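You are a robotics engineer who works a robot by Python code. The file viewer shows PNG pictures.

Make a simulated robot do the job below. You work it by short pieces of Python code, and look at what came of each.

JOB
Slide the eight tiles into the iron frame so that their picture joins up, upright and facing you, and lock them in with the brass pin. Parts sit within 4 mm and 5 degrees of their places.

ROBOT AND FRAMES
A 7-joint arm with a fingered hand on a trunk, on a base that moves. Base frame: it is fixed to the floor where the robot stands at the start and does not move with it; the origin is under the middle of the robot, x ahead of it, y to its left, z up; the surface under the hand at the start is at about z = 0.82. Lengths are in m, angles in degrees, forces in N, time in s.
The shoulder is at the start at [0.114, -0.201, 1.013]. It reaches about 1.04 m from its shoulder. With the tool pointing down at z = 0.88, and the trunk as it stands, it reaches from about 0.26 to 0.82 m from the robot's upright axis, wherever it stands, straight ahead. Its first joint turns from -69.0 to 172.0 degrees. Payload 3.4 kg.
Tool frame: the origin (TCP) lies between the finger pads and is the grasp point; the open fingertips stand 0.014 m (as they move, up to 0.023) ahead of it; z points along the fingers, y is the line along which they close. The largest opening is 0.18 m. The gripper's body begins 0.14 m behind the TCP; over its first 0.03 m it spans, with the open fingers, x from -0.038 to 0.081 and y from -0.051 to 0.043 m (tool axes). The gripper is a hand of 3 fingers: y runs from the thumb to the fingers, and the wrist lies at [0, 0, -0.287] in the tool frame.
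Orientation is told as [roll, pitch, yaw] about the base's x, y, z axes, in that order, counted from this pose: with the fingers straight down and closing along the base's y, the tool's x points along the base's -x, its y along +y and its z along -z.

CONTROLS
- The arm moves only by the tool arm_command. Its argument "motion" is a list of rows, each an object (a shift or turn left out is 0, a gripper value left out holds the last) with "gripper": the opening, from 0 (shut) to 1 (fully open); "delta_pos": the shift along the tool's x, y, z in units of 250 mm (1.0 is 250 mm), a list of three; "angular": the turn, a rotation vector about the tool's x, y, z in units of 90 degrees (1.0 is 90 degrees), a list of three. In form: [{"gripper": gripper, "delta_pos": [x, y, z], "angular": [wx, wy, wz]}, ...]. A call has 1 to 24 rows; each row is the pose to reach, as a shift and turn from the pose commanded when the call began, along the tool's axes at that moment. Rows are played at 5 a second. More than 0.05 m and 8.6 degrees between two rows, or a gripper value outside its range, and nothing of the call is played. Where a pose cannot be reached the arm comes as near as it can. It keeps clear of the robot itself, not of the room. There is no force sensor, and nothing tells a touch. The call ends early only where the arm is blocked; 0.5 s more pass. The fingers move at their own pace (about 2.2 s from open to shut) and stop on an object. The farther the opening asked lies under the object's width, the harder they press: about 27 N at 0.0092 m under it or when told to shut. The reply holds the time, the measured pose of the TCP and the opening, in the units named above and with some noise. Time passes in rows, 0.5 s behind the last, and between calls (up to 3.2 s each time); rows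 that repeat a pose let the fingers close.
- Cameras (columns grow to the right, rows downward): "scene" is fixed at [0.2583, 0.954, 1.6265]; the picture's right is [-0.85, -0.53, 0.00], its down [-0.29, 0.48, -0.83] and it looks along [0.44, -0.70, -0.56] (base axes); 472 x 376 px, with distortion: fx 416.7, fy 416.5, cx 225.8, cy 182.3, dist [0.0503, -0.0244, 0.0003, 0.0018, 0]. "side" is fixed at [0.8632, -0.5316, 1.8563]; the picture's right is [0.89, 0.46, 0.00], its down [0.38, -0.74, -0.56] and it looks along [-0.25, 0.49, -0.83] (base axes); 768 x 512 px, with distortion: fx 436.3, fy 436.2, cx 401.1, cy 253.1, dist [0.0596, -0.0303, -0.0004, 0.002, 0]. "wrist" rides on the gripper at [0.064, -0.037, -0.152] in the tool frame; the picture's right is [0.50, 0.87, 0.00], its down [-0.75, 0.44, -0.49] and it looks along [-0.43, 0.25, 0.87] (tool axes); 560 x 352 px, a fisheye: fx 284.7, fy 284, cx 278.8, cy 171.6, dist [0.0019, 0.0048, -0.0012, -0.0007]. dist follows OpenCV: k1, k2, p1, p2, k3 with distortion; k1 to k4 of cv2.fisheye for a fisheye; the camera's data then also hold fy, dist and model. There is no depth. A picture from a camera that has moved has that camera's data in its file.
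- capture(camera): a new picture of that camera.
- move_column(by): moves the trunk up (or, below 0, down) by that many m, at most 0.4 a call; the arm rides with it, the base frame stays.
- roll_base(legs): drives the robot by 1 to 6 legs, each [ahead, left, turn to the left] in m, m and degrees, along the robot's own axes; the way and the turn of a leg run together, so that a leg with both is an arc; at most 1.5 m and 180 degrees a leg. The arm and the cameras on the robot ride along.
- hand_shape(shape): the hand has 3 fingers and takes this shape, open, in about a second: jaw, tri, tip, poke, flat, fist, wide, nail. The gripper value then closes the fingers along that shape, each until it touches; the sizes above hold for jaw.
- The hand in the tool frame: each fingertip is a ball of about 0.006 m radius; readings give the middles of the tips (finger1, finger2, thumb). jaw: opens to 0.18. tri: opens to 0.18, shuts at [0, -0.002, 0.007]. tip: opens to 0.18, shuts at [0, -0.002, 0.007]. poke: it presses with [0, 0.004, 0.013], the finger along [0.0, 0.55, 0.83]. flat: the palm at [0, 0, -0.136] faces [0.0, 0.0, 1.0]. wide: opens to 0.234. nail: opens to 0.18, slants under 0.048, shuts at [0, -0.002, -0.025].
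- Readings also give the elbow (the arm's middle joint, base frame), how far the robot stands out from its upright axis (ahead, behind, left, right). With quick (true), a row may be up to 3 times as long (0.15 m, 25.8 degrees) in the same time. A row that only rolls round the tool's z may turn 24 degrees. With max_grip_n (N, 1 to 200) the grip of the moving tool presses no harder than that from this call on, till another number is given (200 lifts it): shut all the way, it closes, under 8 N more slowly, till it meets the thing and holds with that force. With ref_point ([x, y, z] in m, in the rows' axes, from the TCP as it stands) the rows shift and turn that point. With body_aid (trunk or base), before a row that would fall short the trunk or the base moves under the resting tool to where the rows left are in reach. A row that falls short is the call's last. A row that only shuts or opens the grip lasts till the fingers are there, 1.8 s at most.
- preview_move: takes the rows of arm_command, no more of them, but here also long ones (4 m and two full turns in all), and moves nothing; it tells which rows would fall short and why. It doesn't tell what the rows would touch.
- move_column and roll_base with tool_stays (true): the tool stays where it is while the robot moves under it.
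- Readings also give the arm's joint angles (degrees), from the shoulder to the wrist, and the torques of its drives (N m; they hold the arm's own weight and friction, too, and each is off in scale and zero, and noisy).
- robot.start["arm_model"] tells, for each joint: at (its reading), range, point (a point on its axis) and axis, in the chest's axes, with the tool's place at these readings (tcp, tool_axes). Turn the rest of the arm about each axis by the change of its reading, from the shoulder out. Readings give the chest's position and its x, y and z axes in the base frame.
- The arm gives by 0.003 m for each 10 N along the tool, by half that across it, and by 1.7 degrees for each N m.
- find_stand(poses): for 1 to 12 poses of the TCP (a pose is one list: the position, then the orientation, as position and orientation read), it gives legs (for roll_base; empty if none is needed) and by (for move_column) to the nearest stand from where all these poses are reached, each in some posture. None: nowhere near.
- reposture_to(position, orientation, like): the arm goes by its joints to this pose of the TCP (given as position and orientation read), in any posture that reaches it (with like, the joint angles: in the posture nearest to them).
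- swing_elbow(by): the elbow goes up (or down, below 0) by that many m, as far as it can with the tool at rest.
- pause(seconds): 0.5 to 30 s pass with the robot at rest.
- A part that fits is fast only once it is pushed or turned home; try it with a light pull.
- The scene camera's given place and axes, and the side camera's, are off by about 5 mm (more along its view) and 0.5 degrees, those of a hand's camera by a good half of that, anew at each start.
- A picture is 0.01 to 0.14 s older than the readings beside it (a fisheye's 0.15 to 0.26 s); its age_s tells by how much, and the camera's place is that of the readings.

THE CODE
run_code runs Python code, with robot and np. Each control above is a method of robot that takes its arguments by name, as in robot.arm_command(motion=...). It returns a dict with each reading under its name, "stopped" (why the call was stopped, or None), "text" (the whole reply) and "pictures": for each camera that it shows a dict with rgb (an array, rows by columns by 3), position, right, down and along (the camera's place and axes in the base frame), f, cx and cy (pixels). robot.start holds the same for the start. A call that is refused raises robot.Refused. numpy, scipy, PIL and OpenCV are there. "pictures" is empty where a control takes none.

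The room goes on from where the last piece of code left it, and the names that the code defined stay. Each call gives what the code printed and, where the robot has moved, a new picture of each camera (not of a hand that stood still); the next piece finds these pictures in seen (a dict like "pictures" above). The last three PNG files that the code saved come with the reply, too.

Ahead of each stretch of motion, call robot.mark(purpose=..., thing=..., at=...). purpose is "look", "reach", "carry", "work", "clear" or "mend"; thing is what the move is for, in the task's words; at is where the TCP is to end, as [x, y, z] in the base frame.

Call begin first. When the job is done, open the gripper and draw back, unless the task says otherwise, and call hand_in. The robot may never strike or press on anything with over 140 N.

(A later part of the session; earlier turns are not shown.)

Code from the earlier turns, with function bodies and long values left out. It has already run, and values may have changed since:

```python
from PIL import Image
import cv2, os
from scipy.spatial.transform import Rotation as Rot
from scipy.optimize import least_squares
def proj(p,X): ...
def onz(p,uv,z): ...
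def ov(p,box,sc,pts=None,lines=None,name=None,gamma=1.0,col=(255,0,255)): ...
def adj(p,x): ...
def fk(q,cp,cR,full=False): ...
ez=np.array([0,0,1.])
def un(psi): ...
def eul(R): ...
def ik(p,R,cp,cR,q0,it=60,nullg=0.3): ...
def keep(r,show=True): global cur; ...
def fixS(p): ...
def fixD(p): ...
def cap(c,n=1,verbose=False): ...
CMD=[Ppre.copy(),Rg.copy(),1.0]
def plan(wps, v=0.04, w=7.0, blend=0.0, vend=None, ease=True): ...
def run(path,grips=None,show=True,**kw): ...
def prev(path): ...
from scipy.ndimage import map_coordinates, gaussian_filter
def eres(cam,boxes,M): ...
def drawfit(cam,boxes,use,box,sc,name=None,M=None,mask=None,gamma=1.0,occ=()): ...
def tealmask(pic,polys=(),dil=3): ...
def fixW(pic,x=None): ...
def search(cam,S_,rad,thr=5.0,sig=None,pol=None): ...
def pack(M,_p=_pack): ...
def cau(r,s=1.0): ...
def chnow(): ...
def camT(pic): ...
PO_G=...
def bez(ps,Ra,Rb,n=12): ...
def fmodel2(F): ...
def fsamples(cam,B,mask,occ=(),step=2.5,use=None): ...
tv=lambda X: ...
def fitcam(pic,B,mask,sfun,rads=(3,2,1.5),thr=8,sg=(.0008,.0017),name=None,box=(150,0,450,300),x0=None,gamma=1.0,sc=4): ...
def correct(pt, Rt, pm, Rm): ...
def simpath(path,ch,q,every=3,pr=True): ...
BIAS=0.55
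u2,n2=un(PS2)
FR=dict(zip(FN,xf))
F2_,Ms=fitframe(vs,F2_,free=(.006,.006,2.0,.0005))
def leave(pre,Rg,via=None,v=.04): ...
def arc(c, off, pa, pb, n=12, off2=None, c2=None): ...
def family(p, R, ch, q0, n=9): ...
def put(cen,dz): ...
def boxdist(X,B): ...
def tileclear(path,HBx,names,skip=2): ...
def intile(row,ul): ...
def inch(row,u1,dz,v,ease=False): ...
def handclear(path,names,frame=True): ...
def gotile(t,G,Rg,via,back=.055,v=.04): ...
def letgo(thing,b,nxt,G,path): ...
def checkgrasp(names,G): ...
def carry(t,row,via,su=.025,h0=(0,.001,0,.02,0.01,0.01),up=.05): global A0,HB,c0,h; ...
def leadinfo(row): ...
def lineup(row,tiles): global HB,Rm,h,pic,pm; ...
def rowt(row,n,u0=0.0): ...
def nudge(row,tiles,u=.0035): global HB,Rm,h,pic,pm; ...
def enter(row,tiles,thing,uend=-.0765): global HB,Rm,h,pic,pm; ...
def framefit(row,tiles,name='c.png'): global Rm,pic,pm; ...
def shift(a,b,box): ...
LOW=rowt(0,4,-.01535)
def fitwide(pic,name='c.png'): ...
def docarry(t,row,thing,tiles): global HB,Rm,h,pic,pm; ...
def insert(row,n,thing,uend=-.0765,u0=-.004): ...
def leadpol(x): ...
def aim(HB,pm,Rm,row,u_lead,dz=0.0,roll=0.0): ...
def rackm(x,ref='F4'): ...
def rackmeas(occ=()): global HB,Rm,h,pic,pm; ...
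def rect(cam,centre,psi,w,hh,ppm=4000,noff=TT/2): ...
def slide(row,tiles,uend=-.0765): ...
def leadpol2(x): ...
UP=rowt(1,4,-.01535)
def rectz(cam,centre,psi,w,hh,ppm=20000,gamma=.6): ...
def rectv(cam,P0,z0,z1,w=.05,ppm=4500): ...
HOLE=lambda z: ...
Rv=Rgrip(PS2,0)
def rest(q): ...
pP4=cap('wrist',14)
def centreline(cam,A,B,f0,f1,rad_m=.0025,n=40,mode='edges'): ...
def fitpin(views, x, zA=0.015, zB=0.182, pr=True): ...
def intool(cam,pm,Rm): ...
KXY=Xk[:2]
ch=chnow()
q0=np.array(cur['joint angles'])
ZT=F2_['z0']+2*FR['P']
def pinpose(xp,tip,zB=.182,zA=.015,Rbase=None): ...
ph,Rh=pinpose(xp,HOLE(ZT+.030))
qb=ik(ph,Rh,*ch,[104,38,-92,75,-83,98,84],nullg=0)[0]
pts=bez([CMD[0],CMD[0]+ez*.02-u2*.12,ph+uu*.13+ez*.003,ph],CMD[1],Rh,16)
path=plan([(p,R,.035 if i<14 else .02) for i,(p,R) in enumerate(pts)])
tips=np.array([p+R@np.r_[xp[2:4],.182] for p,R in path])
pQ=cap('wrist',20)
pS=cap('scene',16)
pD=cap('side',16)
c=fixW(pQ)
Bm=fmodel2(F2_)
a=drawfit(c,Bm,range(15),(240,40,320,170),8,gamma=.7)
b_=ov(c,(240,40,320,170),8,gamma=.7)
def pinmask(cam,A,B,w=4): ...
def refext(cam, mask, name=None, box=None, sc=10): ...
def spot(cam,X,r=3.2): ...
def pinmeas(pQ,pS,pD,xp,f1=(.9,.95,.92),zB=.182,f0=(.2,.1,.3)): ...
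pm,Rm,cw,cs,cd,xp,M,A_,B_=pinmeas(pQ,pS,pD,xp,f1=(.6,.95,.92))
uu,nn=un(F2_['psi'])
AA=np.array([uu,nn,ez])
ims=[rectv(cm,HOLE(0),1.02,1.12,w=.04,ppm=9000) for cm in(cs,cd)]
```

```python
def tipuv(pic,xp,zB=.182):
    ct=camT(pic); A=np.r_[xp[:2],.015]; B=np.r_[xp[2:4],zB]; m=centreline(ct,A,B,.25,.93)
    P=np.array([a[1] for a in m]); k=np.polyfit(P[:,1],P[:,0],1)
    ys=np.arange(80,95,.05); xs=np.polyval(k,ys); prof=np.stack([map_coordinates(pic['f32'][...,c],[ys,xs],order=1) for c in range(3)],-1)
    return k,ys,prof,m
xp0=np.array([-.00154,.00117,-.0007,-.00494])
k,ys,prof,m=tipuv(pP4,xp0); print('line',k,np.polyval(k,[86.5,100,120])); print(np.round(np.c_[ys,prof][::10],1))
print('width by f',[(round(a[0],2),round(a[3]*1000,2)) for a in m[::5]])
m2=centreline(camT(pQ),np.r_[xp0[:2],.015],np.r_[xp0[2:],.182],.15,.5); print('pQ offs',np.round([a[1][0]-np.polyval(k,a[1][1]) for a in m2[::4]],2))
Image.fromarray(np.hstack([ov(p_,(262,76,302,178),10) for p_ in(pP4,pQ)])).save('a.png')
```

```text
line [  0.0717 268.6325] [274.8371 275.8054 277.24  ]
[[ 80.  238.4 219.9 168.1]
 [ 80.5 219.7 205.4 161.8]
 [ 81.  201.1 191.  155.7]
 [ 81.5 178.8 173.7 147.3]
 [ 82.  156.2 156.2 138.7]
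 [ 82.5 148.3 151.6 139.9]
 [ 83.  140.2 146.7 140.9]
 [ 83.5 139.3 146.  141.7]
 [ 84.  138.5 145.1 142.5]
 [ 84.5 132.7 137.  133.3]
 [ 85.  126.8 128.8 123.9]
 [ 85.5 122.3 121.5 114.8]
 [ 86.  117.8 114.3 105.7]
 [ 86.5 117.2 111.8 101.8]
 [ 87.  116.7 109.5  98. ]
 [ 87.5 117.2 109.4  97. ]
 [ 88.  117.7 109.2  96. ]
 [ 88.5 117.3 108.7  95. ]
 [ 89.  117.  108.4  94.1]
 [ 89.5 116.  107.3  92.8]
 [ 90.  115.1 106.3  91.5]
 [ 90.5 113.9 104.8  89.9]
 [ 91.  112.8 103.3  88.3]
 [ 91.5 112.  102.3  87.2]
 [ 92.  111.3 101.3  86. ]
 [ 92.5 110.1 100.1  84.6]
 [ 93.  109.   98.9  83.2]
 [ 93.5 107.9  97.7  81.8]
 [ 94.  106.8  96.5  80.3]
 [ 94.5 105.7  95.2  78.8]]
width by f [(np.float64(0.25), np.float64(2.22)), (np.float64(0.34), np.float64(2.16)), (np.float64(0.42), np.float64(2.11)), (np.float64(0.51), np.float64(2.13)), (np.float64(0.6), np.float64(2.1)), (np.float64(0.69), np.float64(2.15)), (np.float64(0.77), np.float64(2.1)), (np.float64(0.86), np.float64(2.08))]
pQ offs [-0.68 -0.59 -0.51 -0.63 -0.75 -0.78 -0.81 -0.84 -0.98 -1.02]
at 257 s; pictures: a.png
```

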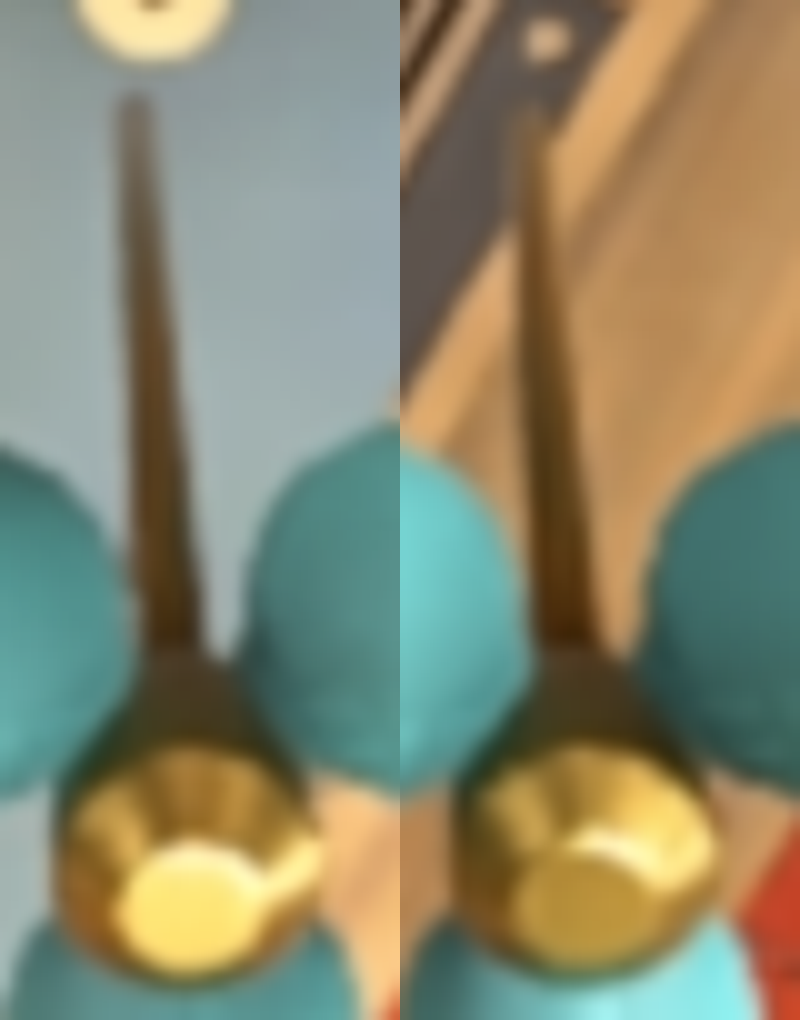

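```python
ct=camT(pP4); TIPT=np.ravel(onz(ct,np.array([274.85,86.7]),.182)); print('tip in tool',np.round(TIPT*1000,2))
xp=np.r_[-.00154,.00112,TIPT[:2]]
HO=uu*.00035-nn*.00045
def pinstate(pm,Rm,xp):
    A=pm+Rm@np.r_[xp[:2],.015]; B=pm+Rm@np.r_[xp[2:4],.182]
    print('knob base',np.round(AA@(A-HOLE(ZT)-HO)*1000,2),'tip',np.round(AA@(B-HOLE(ZT)-HO)*1000,2),'true-cmd',np.round(AA@(pm-CMD[0])*1000,1)); return A,B
pinstate(pm,Rm,xp)
def pinaim(dz): return correct(*pinpose(xp,HOLE(ZT+dz)+HO),pm,Rm)
a_=pinaim(.010); b_=pinaim(.004)
r=run(plan([(a_[0],a_[1],.010),(b_[0],b_[1],.004)]),0.0)
def pinlook(name='a.png'):
    global pQ,pm,Rm,cw,pS
    pQ=cap('wrist',20); ct=camT(pQ); mk=tealmask(pQ,PO_G,3)|pinmask(ct,np.r_[xp[:2],.015],np.r_[xp[2:4],.182],3); mk[150:,235:330]=True
    pm,Rm,cw=fitcam(pQ,fmodel2(F2_),mk,lambda c,B,m:fsamples(c,B,m,step=1.0,occ=LOW+UP),rads=(2.5,2,1.5,1.2),thr=6,name='b.png',box=(180,40,320,260),gamma=.7,sc=4)
    A,B=pinstate(pm,Rm,xp); pS=cap('scene',12); cs=refext(fixS(pS),pinmask(fixS(pS),A,B,3))
    ring=np.array([HOLE(ZT)+HO+.0029*(uu*np.cos(t)+nn*np.sin(t)) for t in np.linspace(0,6.28,25)])
    I1=ov(cw,(262,65,292,110),20,pts=np.array([B]),lines=[(ring[i],ring[i+1],(0,255,0)) for i in range(24)]+[(A,B)],gamma=.7); I2=ov(cw,(262,65,292,110),20,gamma=.7)
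    Image.fromarray(np.hstack([rectv(cs,HOLE(0),1.0,1.1,w=.04,ppm=9000)[:900],I1,I2])).save(name)
pinlook()
```

```text
tip in tool [ -1.2   -4.58 182.  ]
knob base [ -2.24  -2.14 197.91] tip [-2.4  -1.17 30.82] true-cmd [-1.9 -2.6  0.8]
t 259.0 pos [0.4737, 0.0099, 1.2275] ori [1.8, -0.2, 97.1] gap 0.013 err mm [2.5 0.5 1.2] q [93.9, 37.9, -79.7, 72.2, -89.3, 103.0, 82.4]
cam n 202 med 0.12 corr [ 0.07  0.97 -0.05  0.42  1.26 -3.08] sd [0.42 0.5  0.7  1.13 1.02 0.61]
knob base [  0.67  -0.56 171.05] tip [ 0.27 -0.94  3.95] true-cmd [-1.2 -3.   0.8]
ext corr [-0.02 -0.27  0.2  -0.36 -0.03 -0.1 ] 236
at 259 s; pictures: scene, wrist, side, b.png, a.png
```

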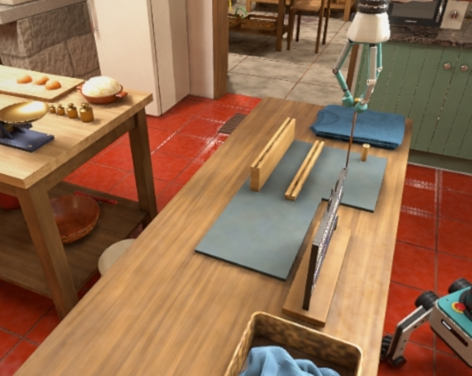

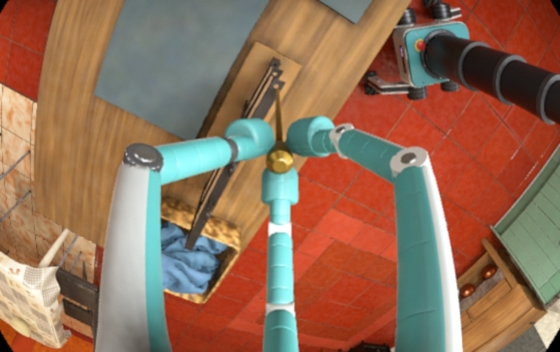

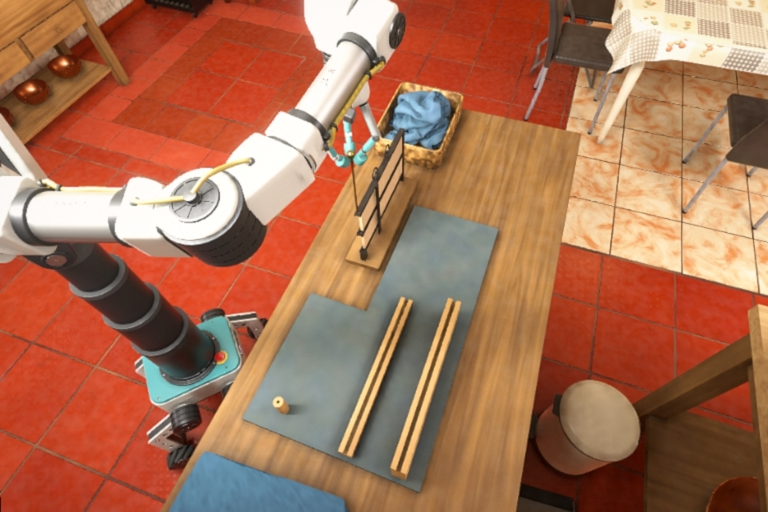

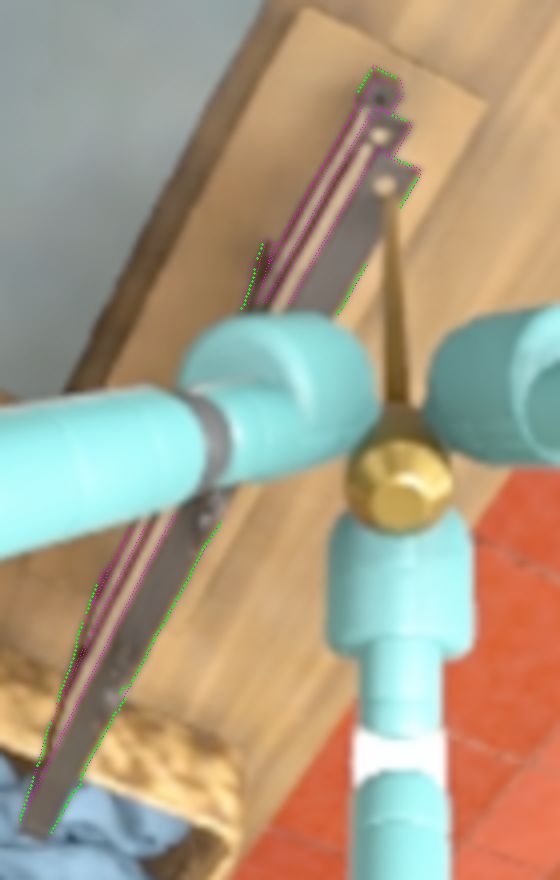

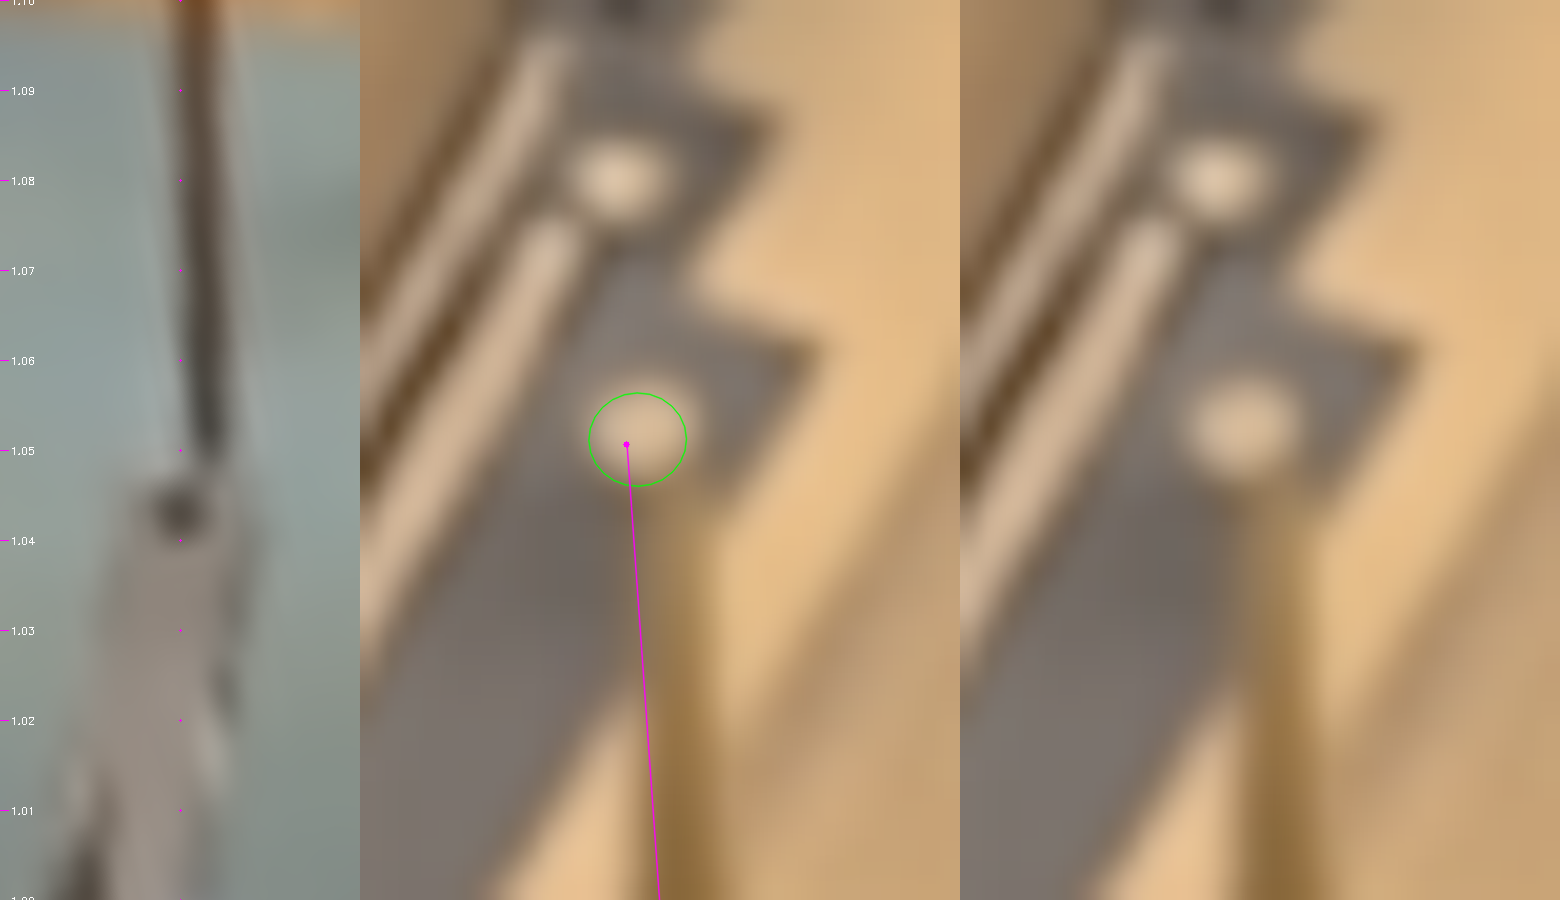

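```python
print(cur['fingertips'],cur['finger_gap'])
pQ2=cap('wrist',20)
Image.fromarray(np.hstack([ov(p_,(255,76,310,182),9) for p_ in(pP4,pQ,pQ2)])).save('a.png')
def bluemap(p_,box,sc):
    f=p_['f32']; s=(f[...,0]-f[...,2])/(f[...,0]+f[...,2]); s=np.clip((s-0.0)/0.45,0,1)*255
    return cv2.resize(s[box[1]:box[3],box[0]:box[2]].astype(np.uint8),None,fx=sc,fy=sc,interpolation=cv2.INTER_CUBIC)
Image.fromarray(np.hstack([bluemap(pQ2,(262,75,292,110),22),cv2.resize(np.clip((pQ2['f32'][75:110,262:292].mean(2)-60)*2,0,255).astype(np.uint8),None,fx=22,fy=22,interpolation=cv2.INTER_CUBIC)])).save('b.png')
pD=cap('side',20); pS=cap('scene',20); A,B=pinstate(pm,Rm,xp)
cs=refext(fixS(pS),pinmask(fixS(pS),A,B,3)); cd=refext(fixD(pD),pinmask(fixD(pD),A,B,3))
Image.fromarray(np.hstack([rectv(cm,HOLE(0),1.02,1.24,w=.04,ppm=5000) for cm in(cs,cd)])).save('c.png')
```

```text
[[0.0089, 0.0052, 0.0076], [-0.0122, 0.0067, 0.0062], [0.0003, -0.0104, 0.0068]] 0.013
code142:5: RuntimeWarning: invalid value encountered in divide
  f=p_['f32']; s=(f[...,0]-f[...,2])/(f[...,0]+f[...,2]); s=np.clip((s-0.0)/0.45,0,1)*255
knob base [  0.67  -0.56 171.05] tip [ 0.27 -0.94  3.95] true-cmd [-1.2 -3.   0.8]
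ext corr [-0.02 -0.28  0.21 -0.36 -0.04 -0.11] 236
ext corr [-0.38  0.18 -0.63 -0.74  1.53 -0.24] 382
at 259 s; pictures: a.png, b.png, c.png
```

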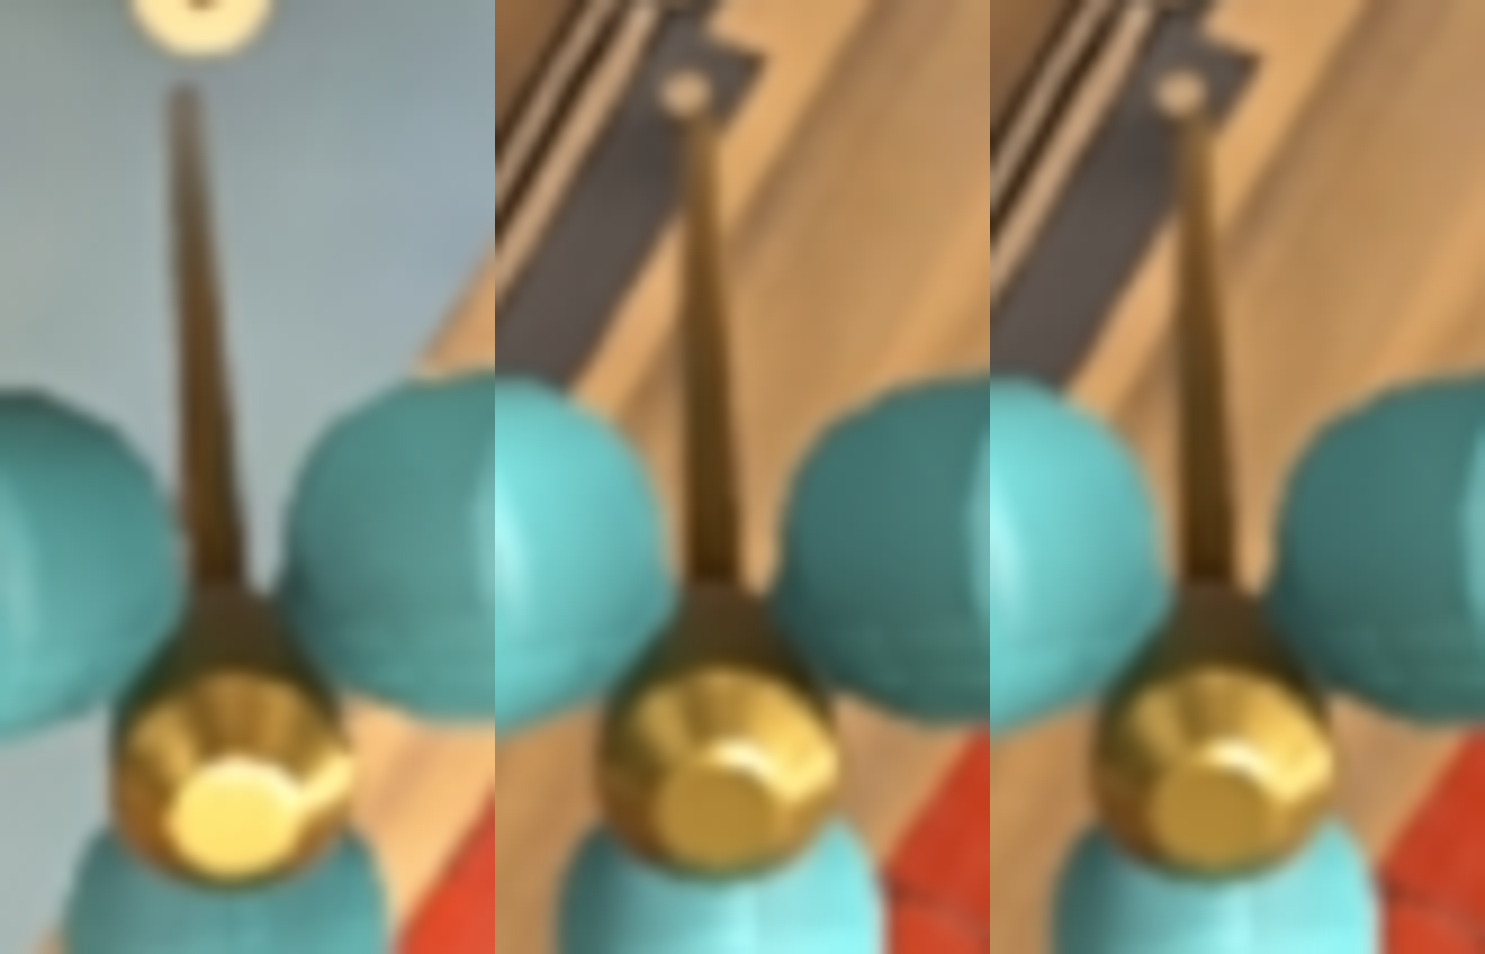

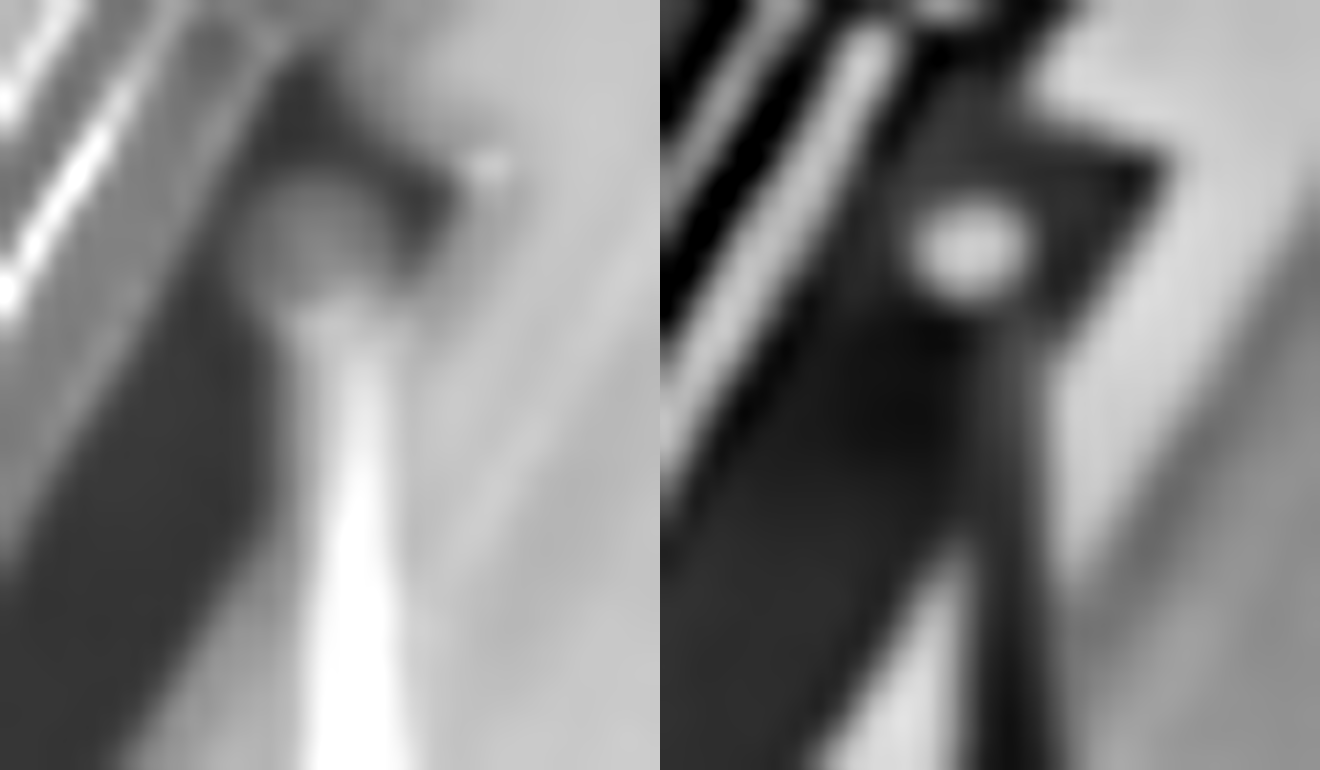

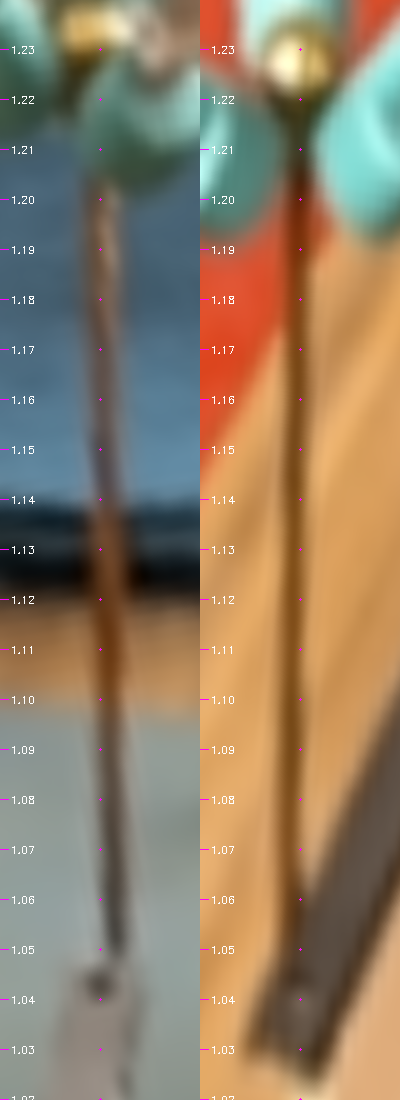

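```python
def solvepin(pQ,cw,cs,cd,pm,Rm,xp,tip=None,tipsd=.4,fw=(.15,.9),fs=(.12,.93),fd=(.1,.8),zB=.182):
    ct=camT(pQ); V=[(ct,*fw,.15),(intool(cs,pm,Rm),*fs,.15),(intool(cd,pm,Rm),*fd,.2)]
    x=np.r_[xp[:4],0,0,0]
    for it in range(3):
        A=np.r_[x[:2],.015]; B=np.r_[x[2:4],zB]; M=[centreline(v[0],A,B,v[1],v[2]) for v in V]
        def res(y):
            A=np.r_[y[:2],.015]; B=np.r_[y[2:4],zB]; o=[]
            for k,(v,m) in enumerate(zip(V,M)):
                if m:
                    f=np.array([a[0] for a in m]); uv=proj(v[0],A+(B-A)*f[:,None]); o+=list(cau((((uv-np.array([a[1] for a in m]))*np.array([a[2] for a in m])).sum(1)+y[4+k])/.25)*.4)
                o.append(y[4+k]/v[3])
            if tip is not None: o+=list((proj(ct,B[None])[0]-tip)/np.array([.25,tipsd]))
            return np.r_[o,(y[:2]-KXY)/.0005]
        o_=least_squares(res,x,x_scale=[.001]*4+[.3]*3); x=o_.x
    print('top',np.round(x[:2]*1000,2),'tip',np.round(x[2:4]*1000,2),'px',np.round(proj(ct,np.r_[x[2:4],zB][None])[0],2),'offs',np.round(x[4:],2),'sd',np.round(np.sqrt(np.diag(np.linalg.inv(o_.jac.T@o_.jac)))[:4]*1000,2),[len(m) for m in M])
    pinstate(pm,Rm,x); return x[:4]
KXY=np.array([-.0015,.0006])
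x1=solvepin(pQ2,cw,cs,cd,pm,Rm,np.r_[-.0015,.0008,-.003,-.0005])
x2=solvepin(pQ2,cw,cs,cd,pm,Rm,x1,tip=np.array([277.1,89.9]),tipsd=.6)
z=ZT-.002; uv,rp=spot(cw,HOLE(z)); print('hole px',np.round(uv,2),np.round(AA@(np.ravel(onz(cw,uv,z))-HOLE(z)-HO)*1000,2))
```

```text
top [-1.5  0.9] tip [-4.64  0.49] px [277.12  91.19] offs [-0.04 -0.06  0.19] sd [0.44 0.32 1.83 0.86] [26, 40, 30]
knob base [  0.71  -0.78 171.04] tip [-3.22  4.09  4.13] true-cmd [-1.2 -3.   0.8]
top [-1.54  0.91] tip [-3.44 -0.16] px [277.15  90.08] offs [-0.05 -0.13  0.19] sd [0.43 0.31 0.62 0.38] [25, 40, 28]
knob base [  0.68  -0.77 171.04] tip [-2.01  3.45  4.1 ] true-cmd [-1.2 -3.   0.8]
hole px [275.66  85.77] [0.53 0.12 0.  ]
at 259 s; pictures: none, as the robot has not moved
```

```python
xp=x2; HO=HO+uu*.0003+nn*.0001
A,B=pinstate(pm,Rm,xp); d=HOLE(ZT+.0022)+HO-B; print(np.round(AA@d*1000,2))
robot.mark(purpose='work',thing='brass pin: down through the three holes',at=[float(x) for x in HOLE(ZT+.018)])
p0=CMD[0].copy(); r=run([(p0+d*f,CMD[1].copy()) for f in(.6,1)],0.0); print(cur['fingertips'])
pinlook(); pD=cap('side',16); A,B=pinstate(pm,Rm,xp)
cs=refext(fixS(pS),pinmask(fixS(pS),A,B,3)); cd=refext(fixD(pD),pinmask(fixD(pD),A,B,3))
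x1=solvepin(pQ,cw,cs,cd,pm,Rm,xp)
```

```text
knob base [  0.38  -0.87 171.04] tip [-2.31  3.35  4.1 ] true-cmd [-1.2 -3.   0.8]
[ 2.31 -3.35 -1.9 ]
t 260.0 pos [0.4756, 0.0089, 1.222] ori [1.8, -0.2, 97.1] gap 0.013 err mm [ 0.7  1.4 -2.4] q [93.6, 38.2, -79.7, 72.1, -89.5, 102.8, 81.9]
[[0.0089, 0.0052, 0.0076], [-0.0122, 0.0067, 0.0062], [0.0003, -0.0104, 0.0068]]
cam n 200 med 0.12 corr [ 0.09  0.   -0.48 -1.25  2.43 -0.92] sd [0.44 0.47 0.7  1.13 1.12 0.63]
knob base [  1.99  -2.39 167.84] tip [-0.26  2.26  0.91] true-cmd [-1.9 -1.2 -0.5]
ext corr [-0.01 -0.27  0.2  -0.35 -0.06 -0.14] 234
knob base [  1.99  -2.39 167.84] tip [-0.26  2.26  0.91] true-cmd [-1.9 -1.2 -0.5]
ext corr [-0.01 -0.27  0.2  -0.35 -0.06 -0.14] 234
ext corr [-0.39  0.15 -0.64 -0.74  1.52 -0.25] 382
top [-1.46  0.82] tip [-2.36 -1.1 ] px [276.92  88.94] offs [-0.   -0.04  0.01] sd [0.45 0.32 2.03 0.84] [21, 39, 29]
knob base [  2.06  -2.47 167.84] tip [0.82 1.33 0.87] true-cmd [-1.9 -1.2 -0.5]
at 260 s; pictures: scene, wrist, side, b.png, a.png
```

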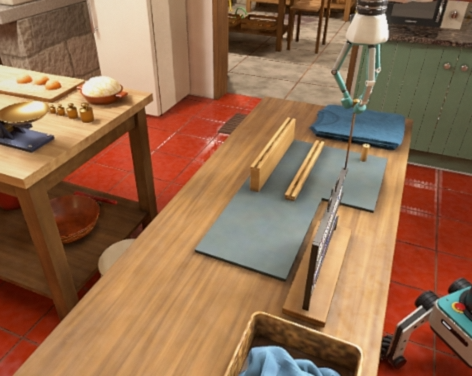

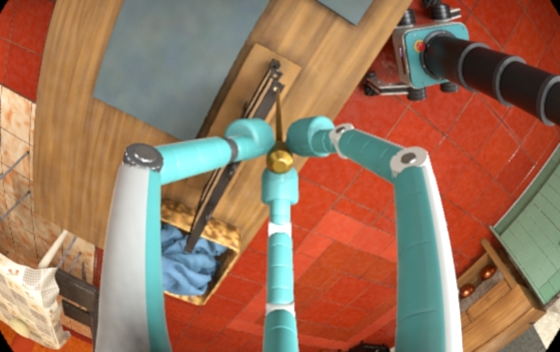

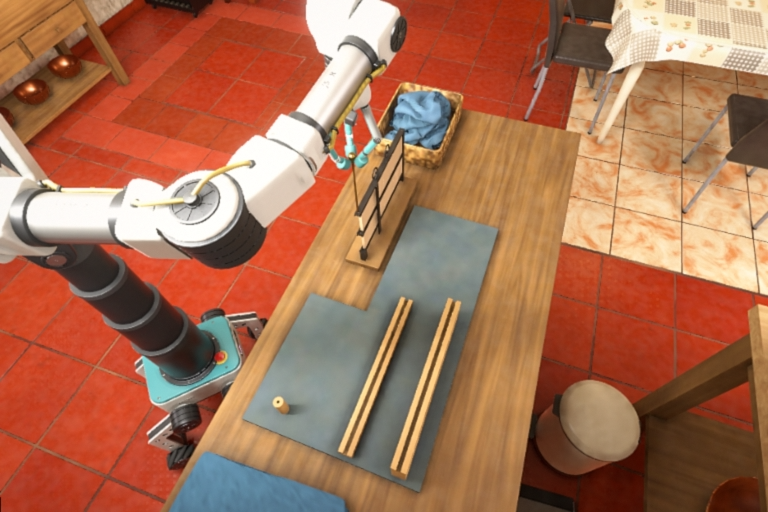

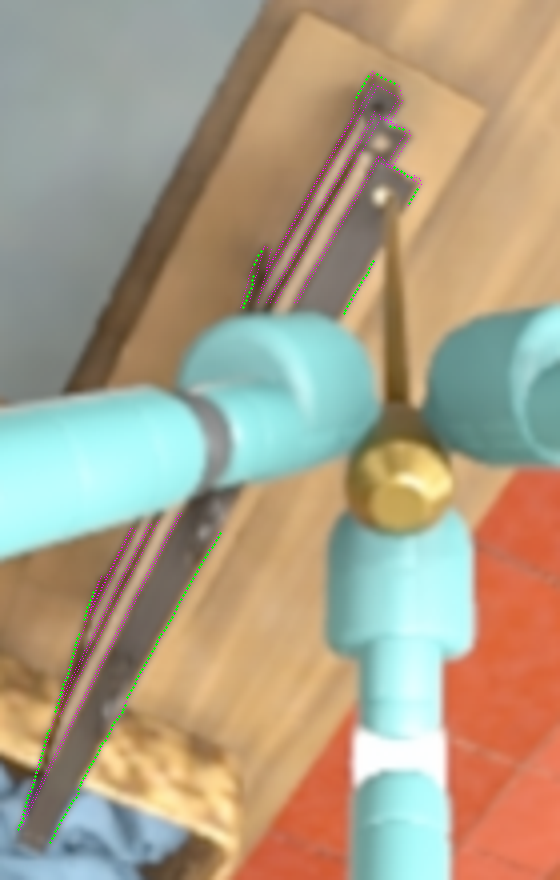

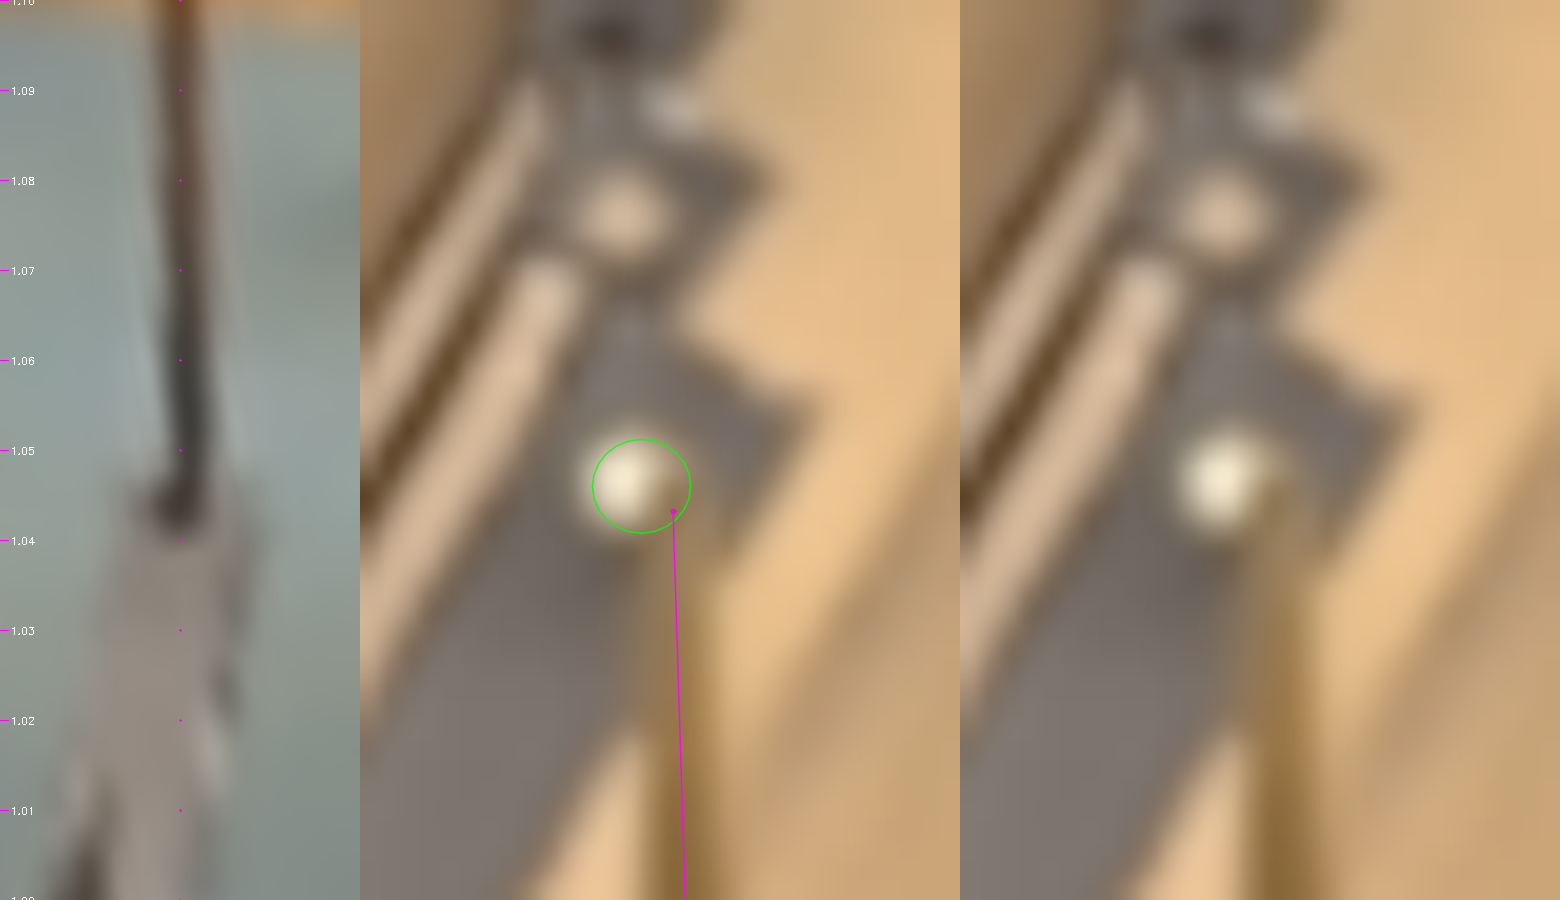

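```python
xp=0.6*xp+0.4*x1
A,B=pinstate(pm,Rm,xp); d=HOLE(ZT+.0014)+HO-B; print(np.round(AA@d*1000,2))
r=run([(CMD[0]+d,CMD[1].copy())],0.0); print(cur['fingertips'])
def pinall():
    global cs,cd,pD
    pinlook(); pD=cap('side',16); A,B=pm+Rm@np.r_[xp[:2],.015],pm+Rm@np.r_[xp[2:4],.182]
    cs=refext(fixS(pS),pinmask(fixS(pS),A,B,3)); cd=refext(fixD(pD),pinmask(fixD(pD),A,B,3))
    return solvepin(pQ,cw,cs,cd,pm,Rm,xp)
x1=pinall()
```

```text
knob base [  2.02  -2.42 167.84] tip [0.17 1.89 0.89] true-cmd [-1.9 -1.2 -0.5]
[-0.17 -1.89  0.51]
t 260.6 pos [0.4767, 0.0072, 1.2242] ori [1.8, -0.2, 97.1] gap 0.013 err mm [-0.  -0.8 -0.7] q [93.7, 38.2, -79.7, 71.9, -89.5, 102.9, 81.7]
[[0.0089, 0.0052, 0.0076], [-0.0122, 0.0067, 0.0062], [0.0003, -0.0104, 0.0068]]
cam n 196 med 0.18 corr [ 0.96  0.47 -0.8  -1.36  1.85 -2.85] sd [0.45 0.48 0.7  1.13 1.19 0.68]
knob base [  2.49  -3.61 167.75] tip [0.49 0.2  0.8 ] true-cmd [-1.2 -0.5 -1.1]
ext corr [-0.02 -0.28  0.19 -0.33 -0.09 -0.16] 234
ext corr [-0.02 -0.28  0.19 -0.33 -0.09 -0.16] 234
ext corr [-0.39  0.13 -0.64 -0.74  1.51 -0.24] 381
top [-1.41  0.75] tip [-2.01 -1.25] px [276.96  88.63] offs [0.01 0.   0.02] sd [0.45 0.33 2.17 0.84] [18, 40, 26]
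knob base [  2.59  -3.74 167.75] tip [ 1.49 -0.5   0.77] true-cmd [-1.2 -0.5 -1.1]
at 261 s; pictures: scene, wrist, side, b.png, a.png
```

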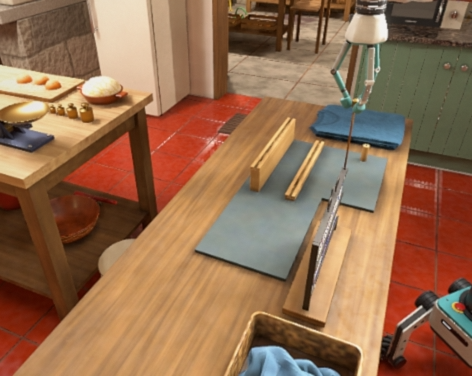

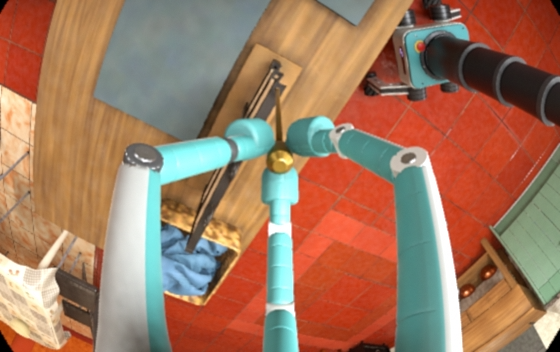

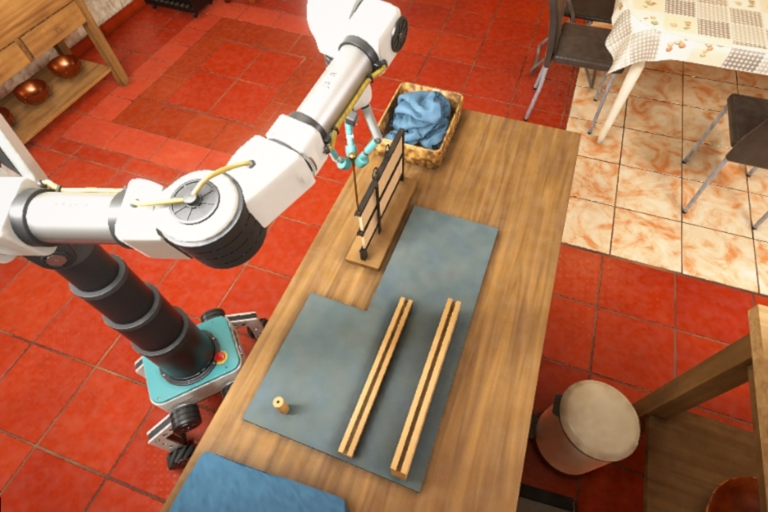

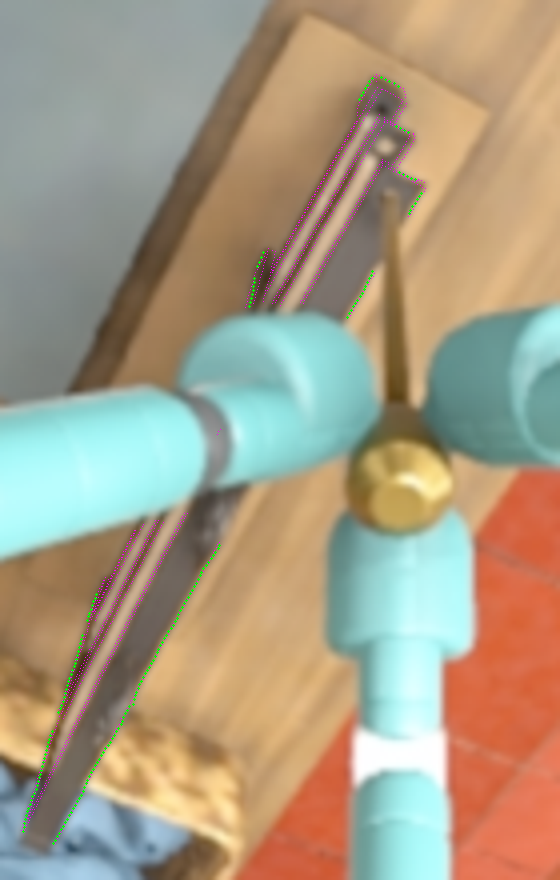

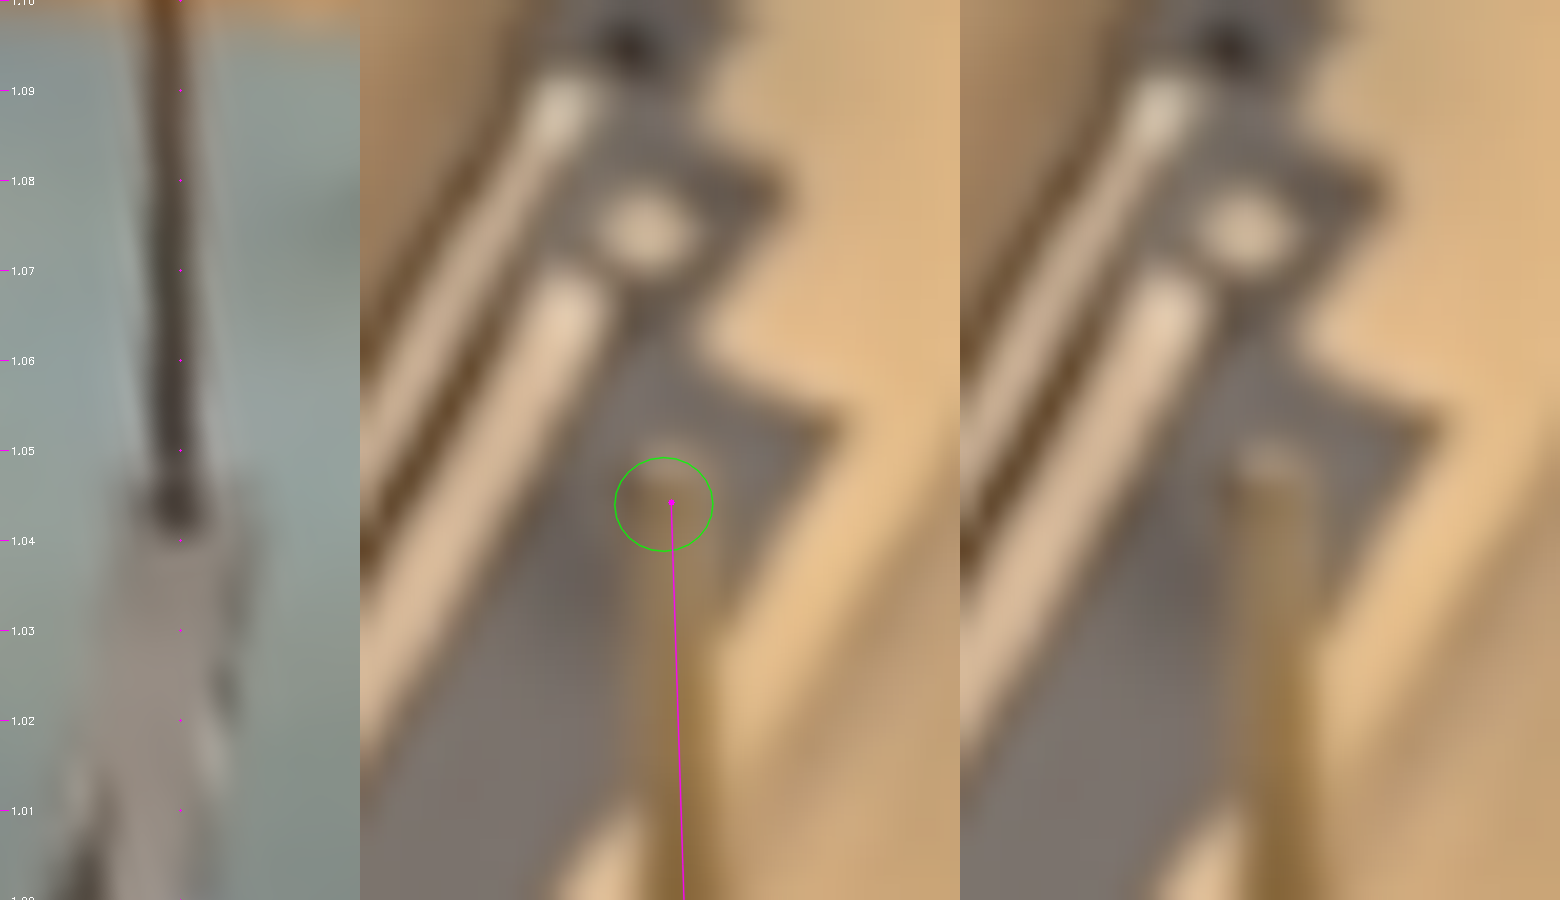

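```python
pQa=pQ; p0=CMD[0].copy()
r=run([(p0-ez*d+nn*.0002,CMD[1].copy()) for d in(.002,.004,.006)],0.0); print(cur['fingertips'])
x1=pinall()
Image.fromarray(np.hstack([ov(p_,(255,70,310,182),9) for p_ in(pQa,pQ)])).save('c.png')
```

```text
t 261.6 pos [0.4784, 0.0086, 1.2189] ori [1.8, -0.2, 97.1] gap 0.013 err mm [ 1.9  0.7 -0. ] q [93.3, 38.3, -79.8, 71.9, -89.7, 102.5, 81.6]
[[0.0089, 0.0052, 0.0076], [-0.0125, 0.0065, 0.0065], [0.0003, -0.0104, 0.0068]]
cam n 198 med 0.14 corr [-1.32  0.59  0.08  0.55  3.92 -1.03] sd [0.43 0.46 0.69 1.12 1.1  0.64]
knob base [  2.3   -4.3  163.77] tip [ 0.4  -0.22 -3.18] true-cmd [-1.4 -1.4  0.9]
ext corr [-0.03 -0.28  0.18 -0.32 -0.1  -0.18] 234
ext corr [-0.03 -0.28  0.18 -0.32 -0.1  -0.18] 234
ext corr [-0.35  0.13 -0.66 -0.72  1.52 -0.21] 375
top [-1.42  0.74] tip [-2.51 -0.9 ] px [277.    89.13] offs [ 0.01 -0.   -0.02] sd [0.45 0.33 2.27 0.85] [17, 40, 29]
knob base [  2.38  -4.44 163.76] tip [ 0.89 -0.58 -3.2 ] true-cmd [-1.4 -1.4  0.9]
at 262 s; pictures: scene, wrist, side, b.png, a.png, c.png
```

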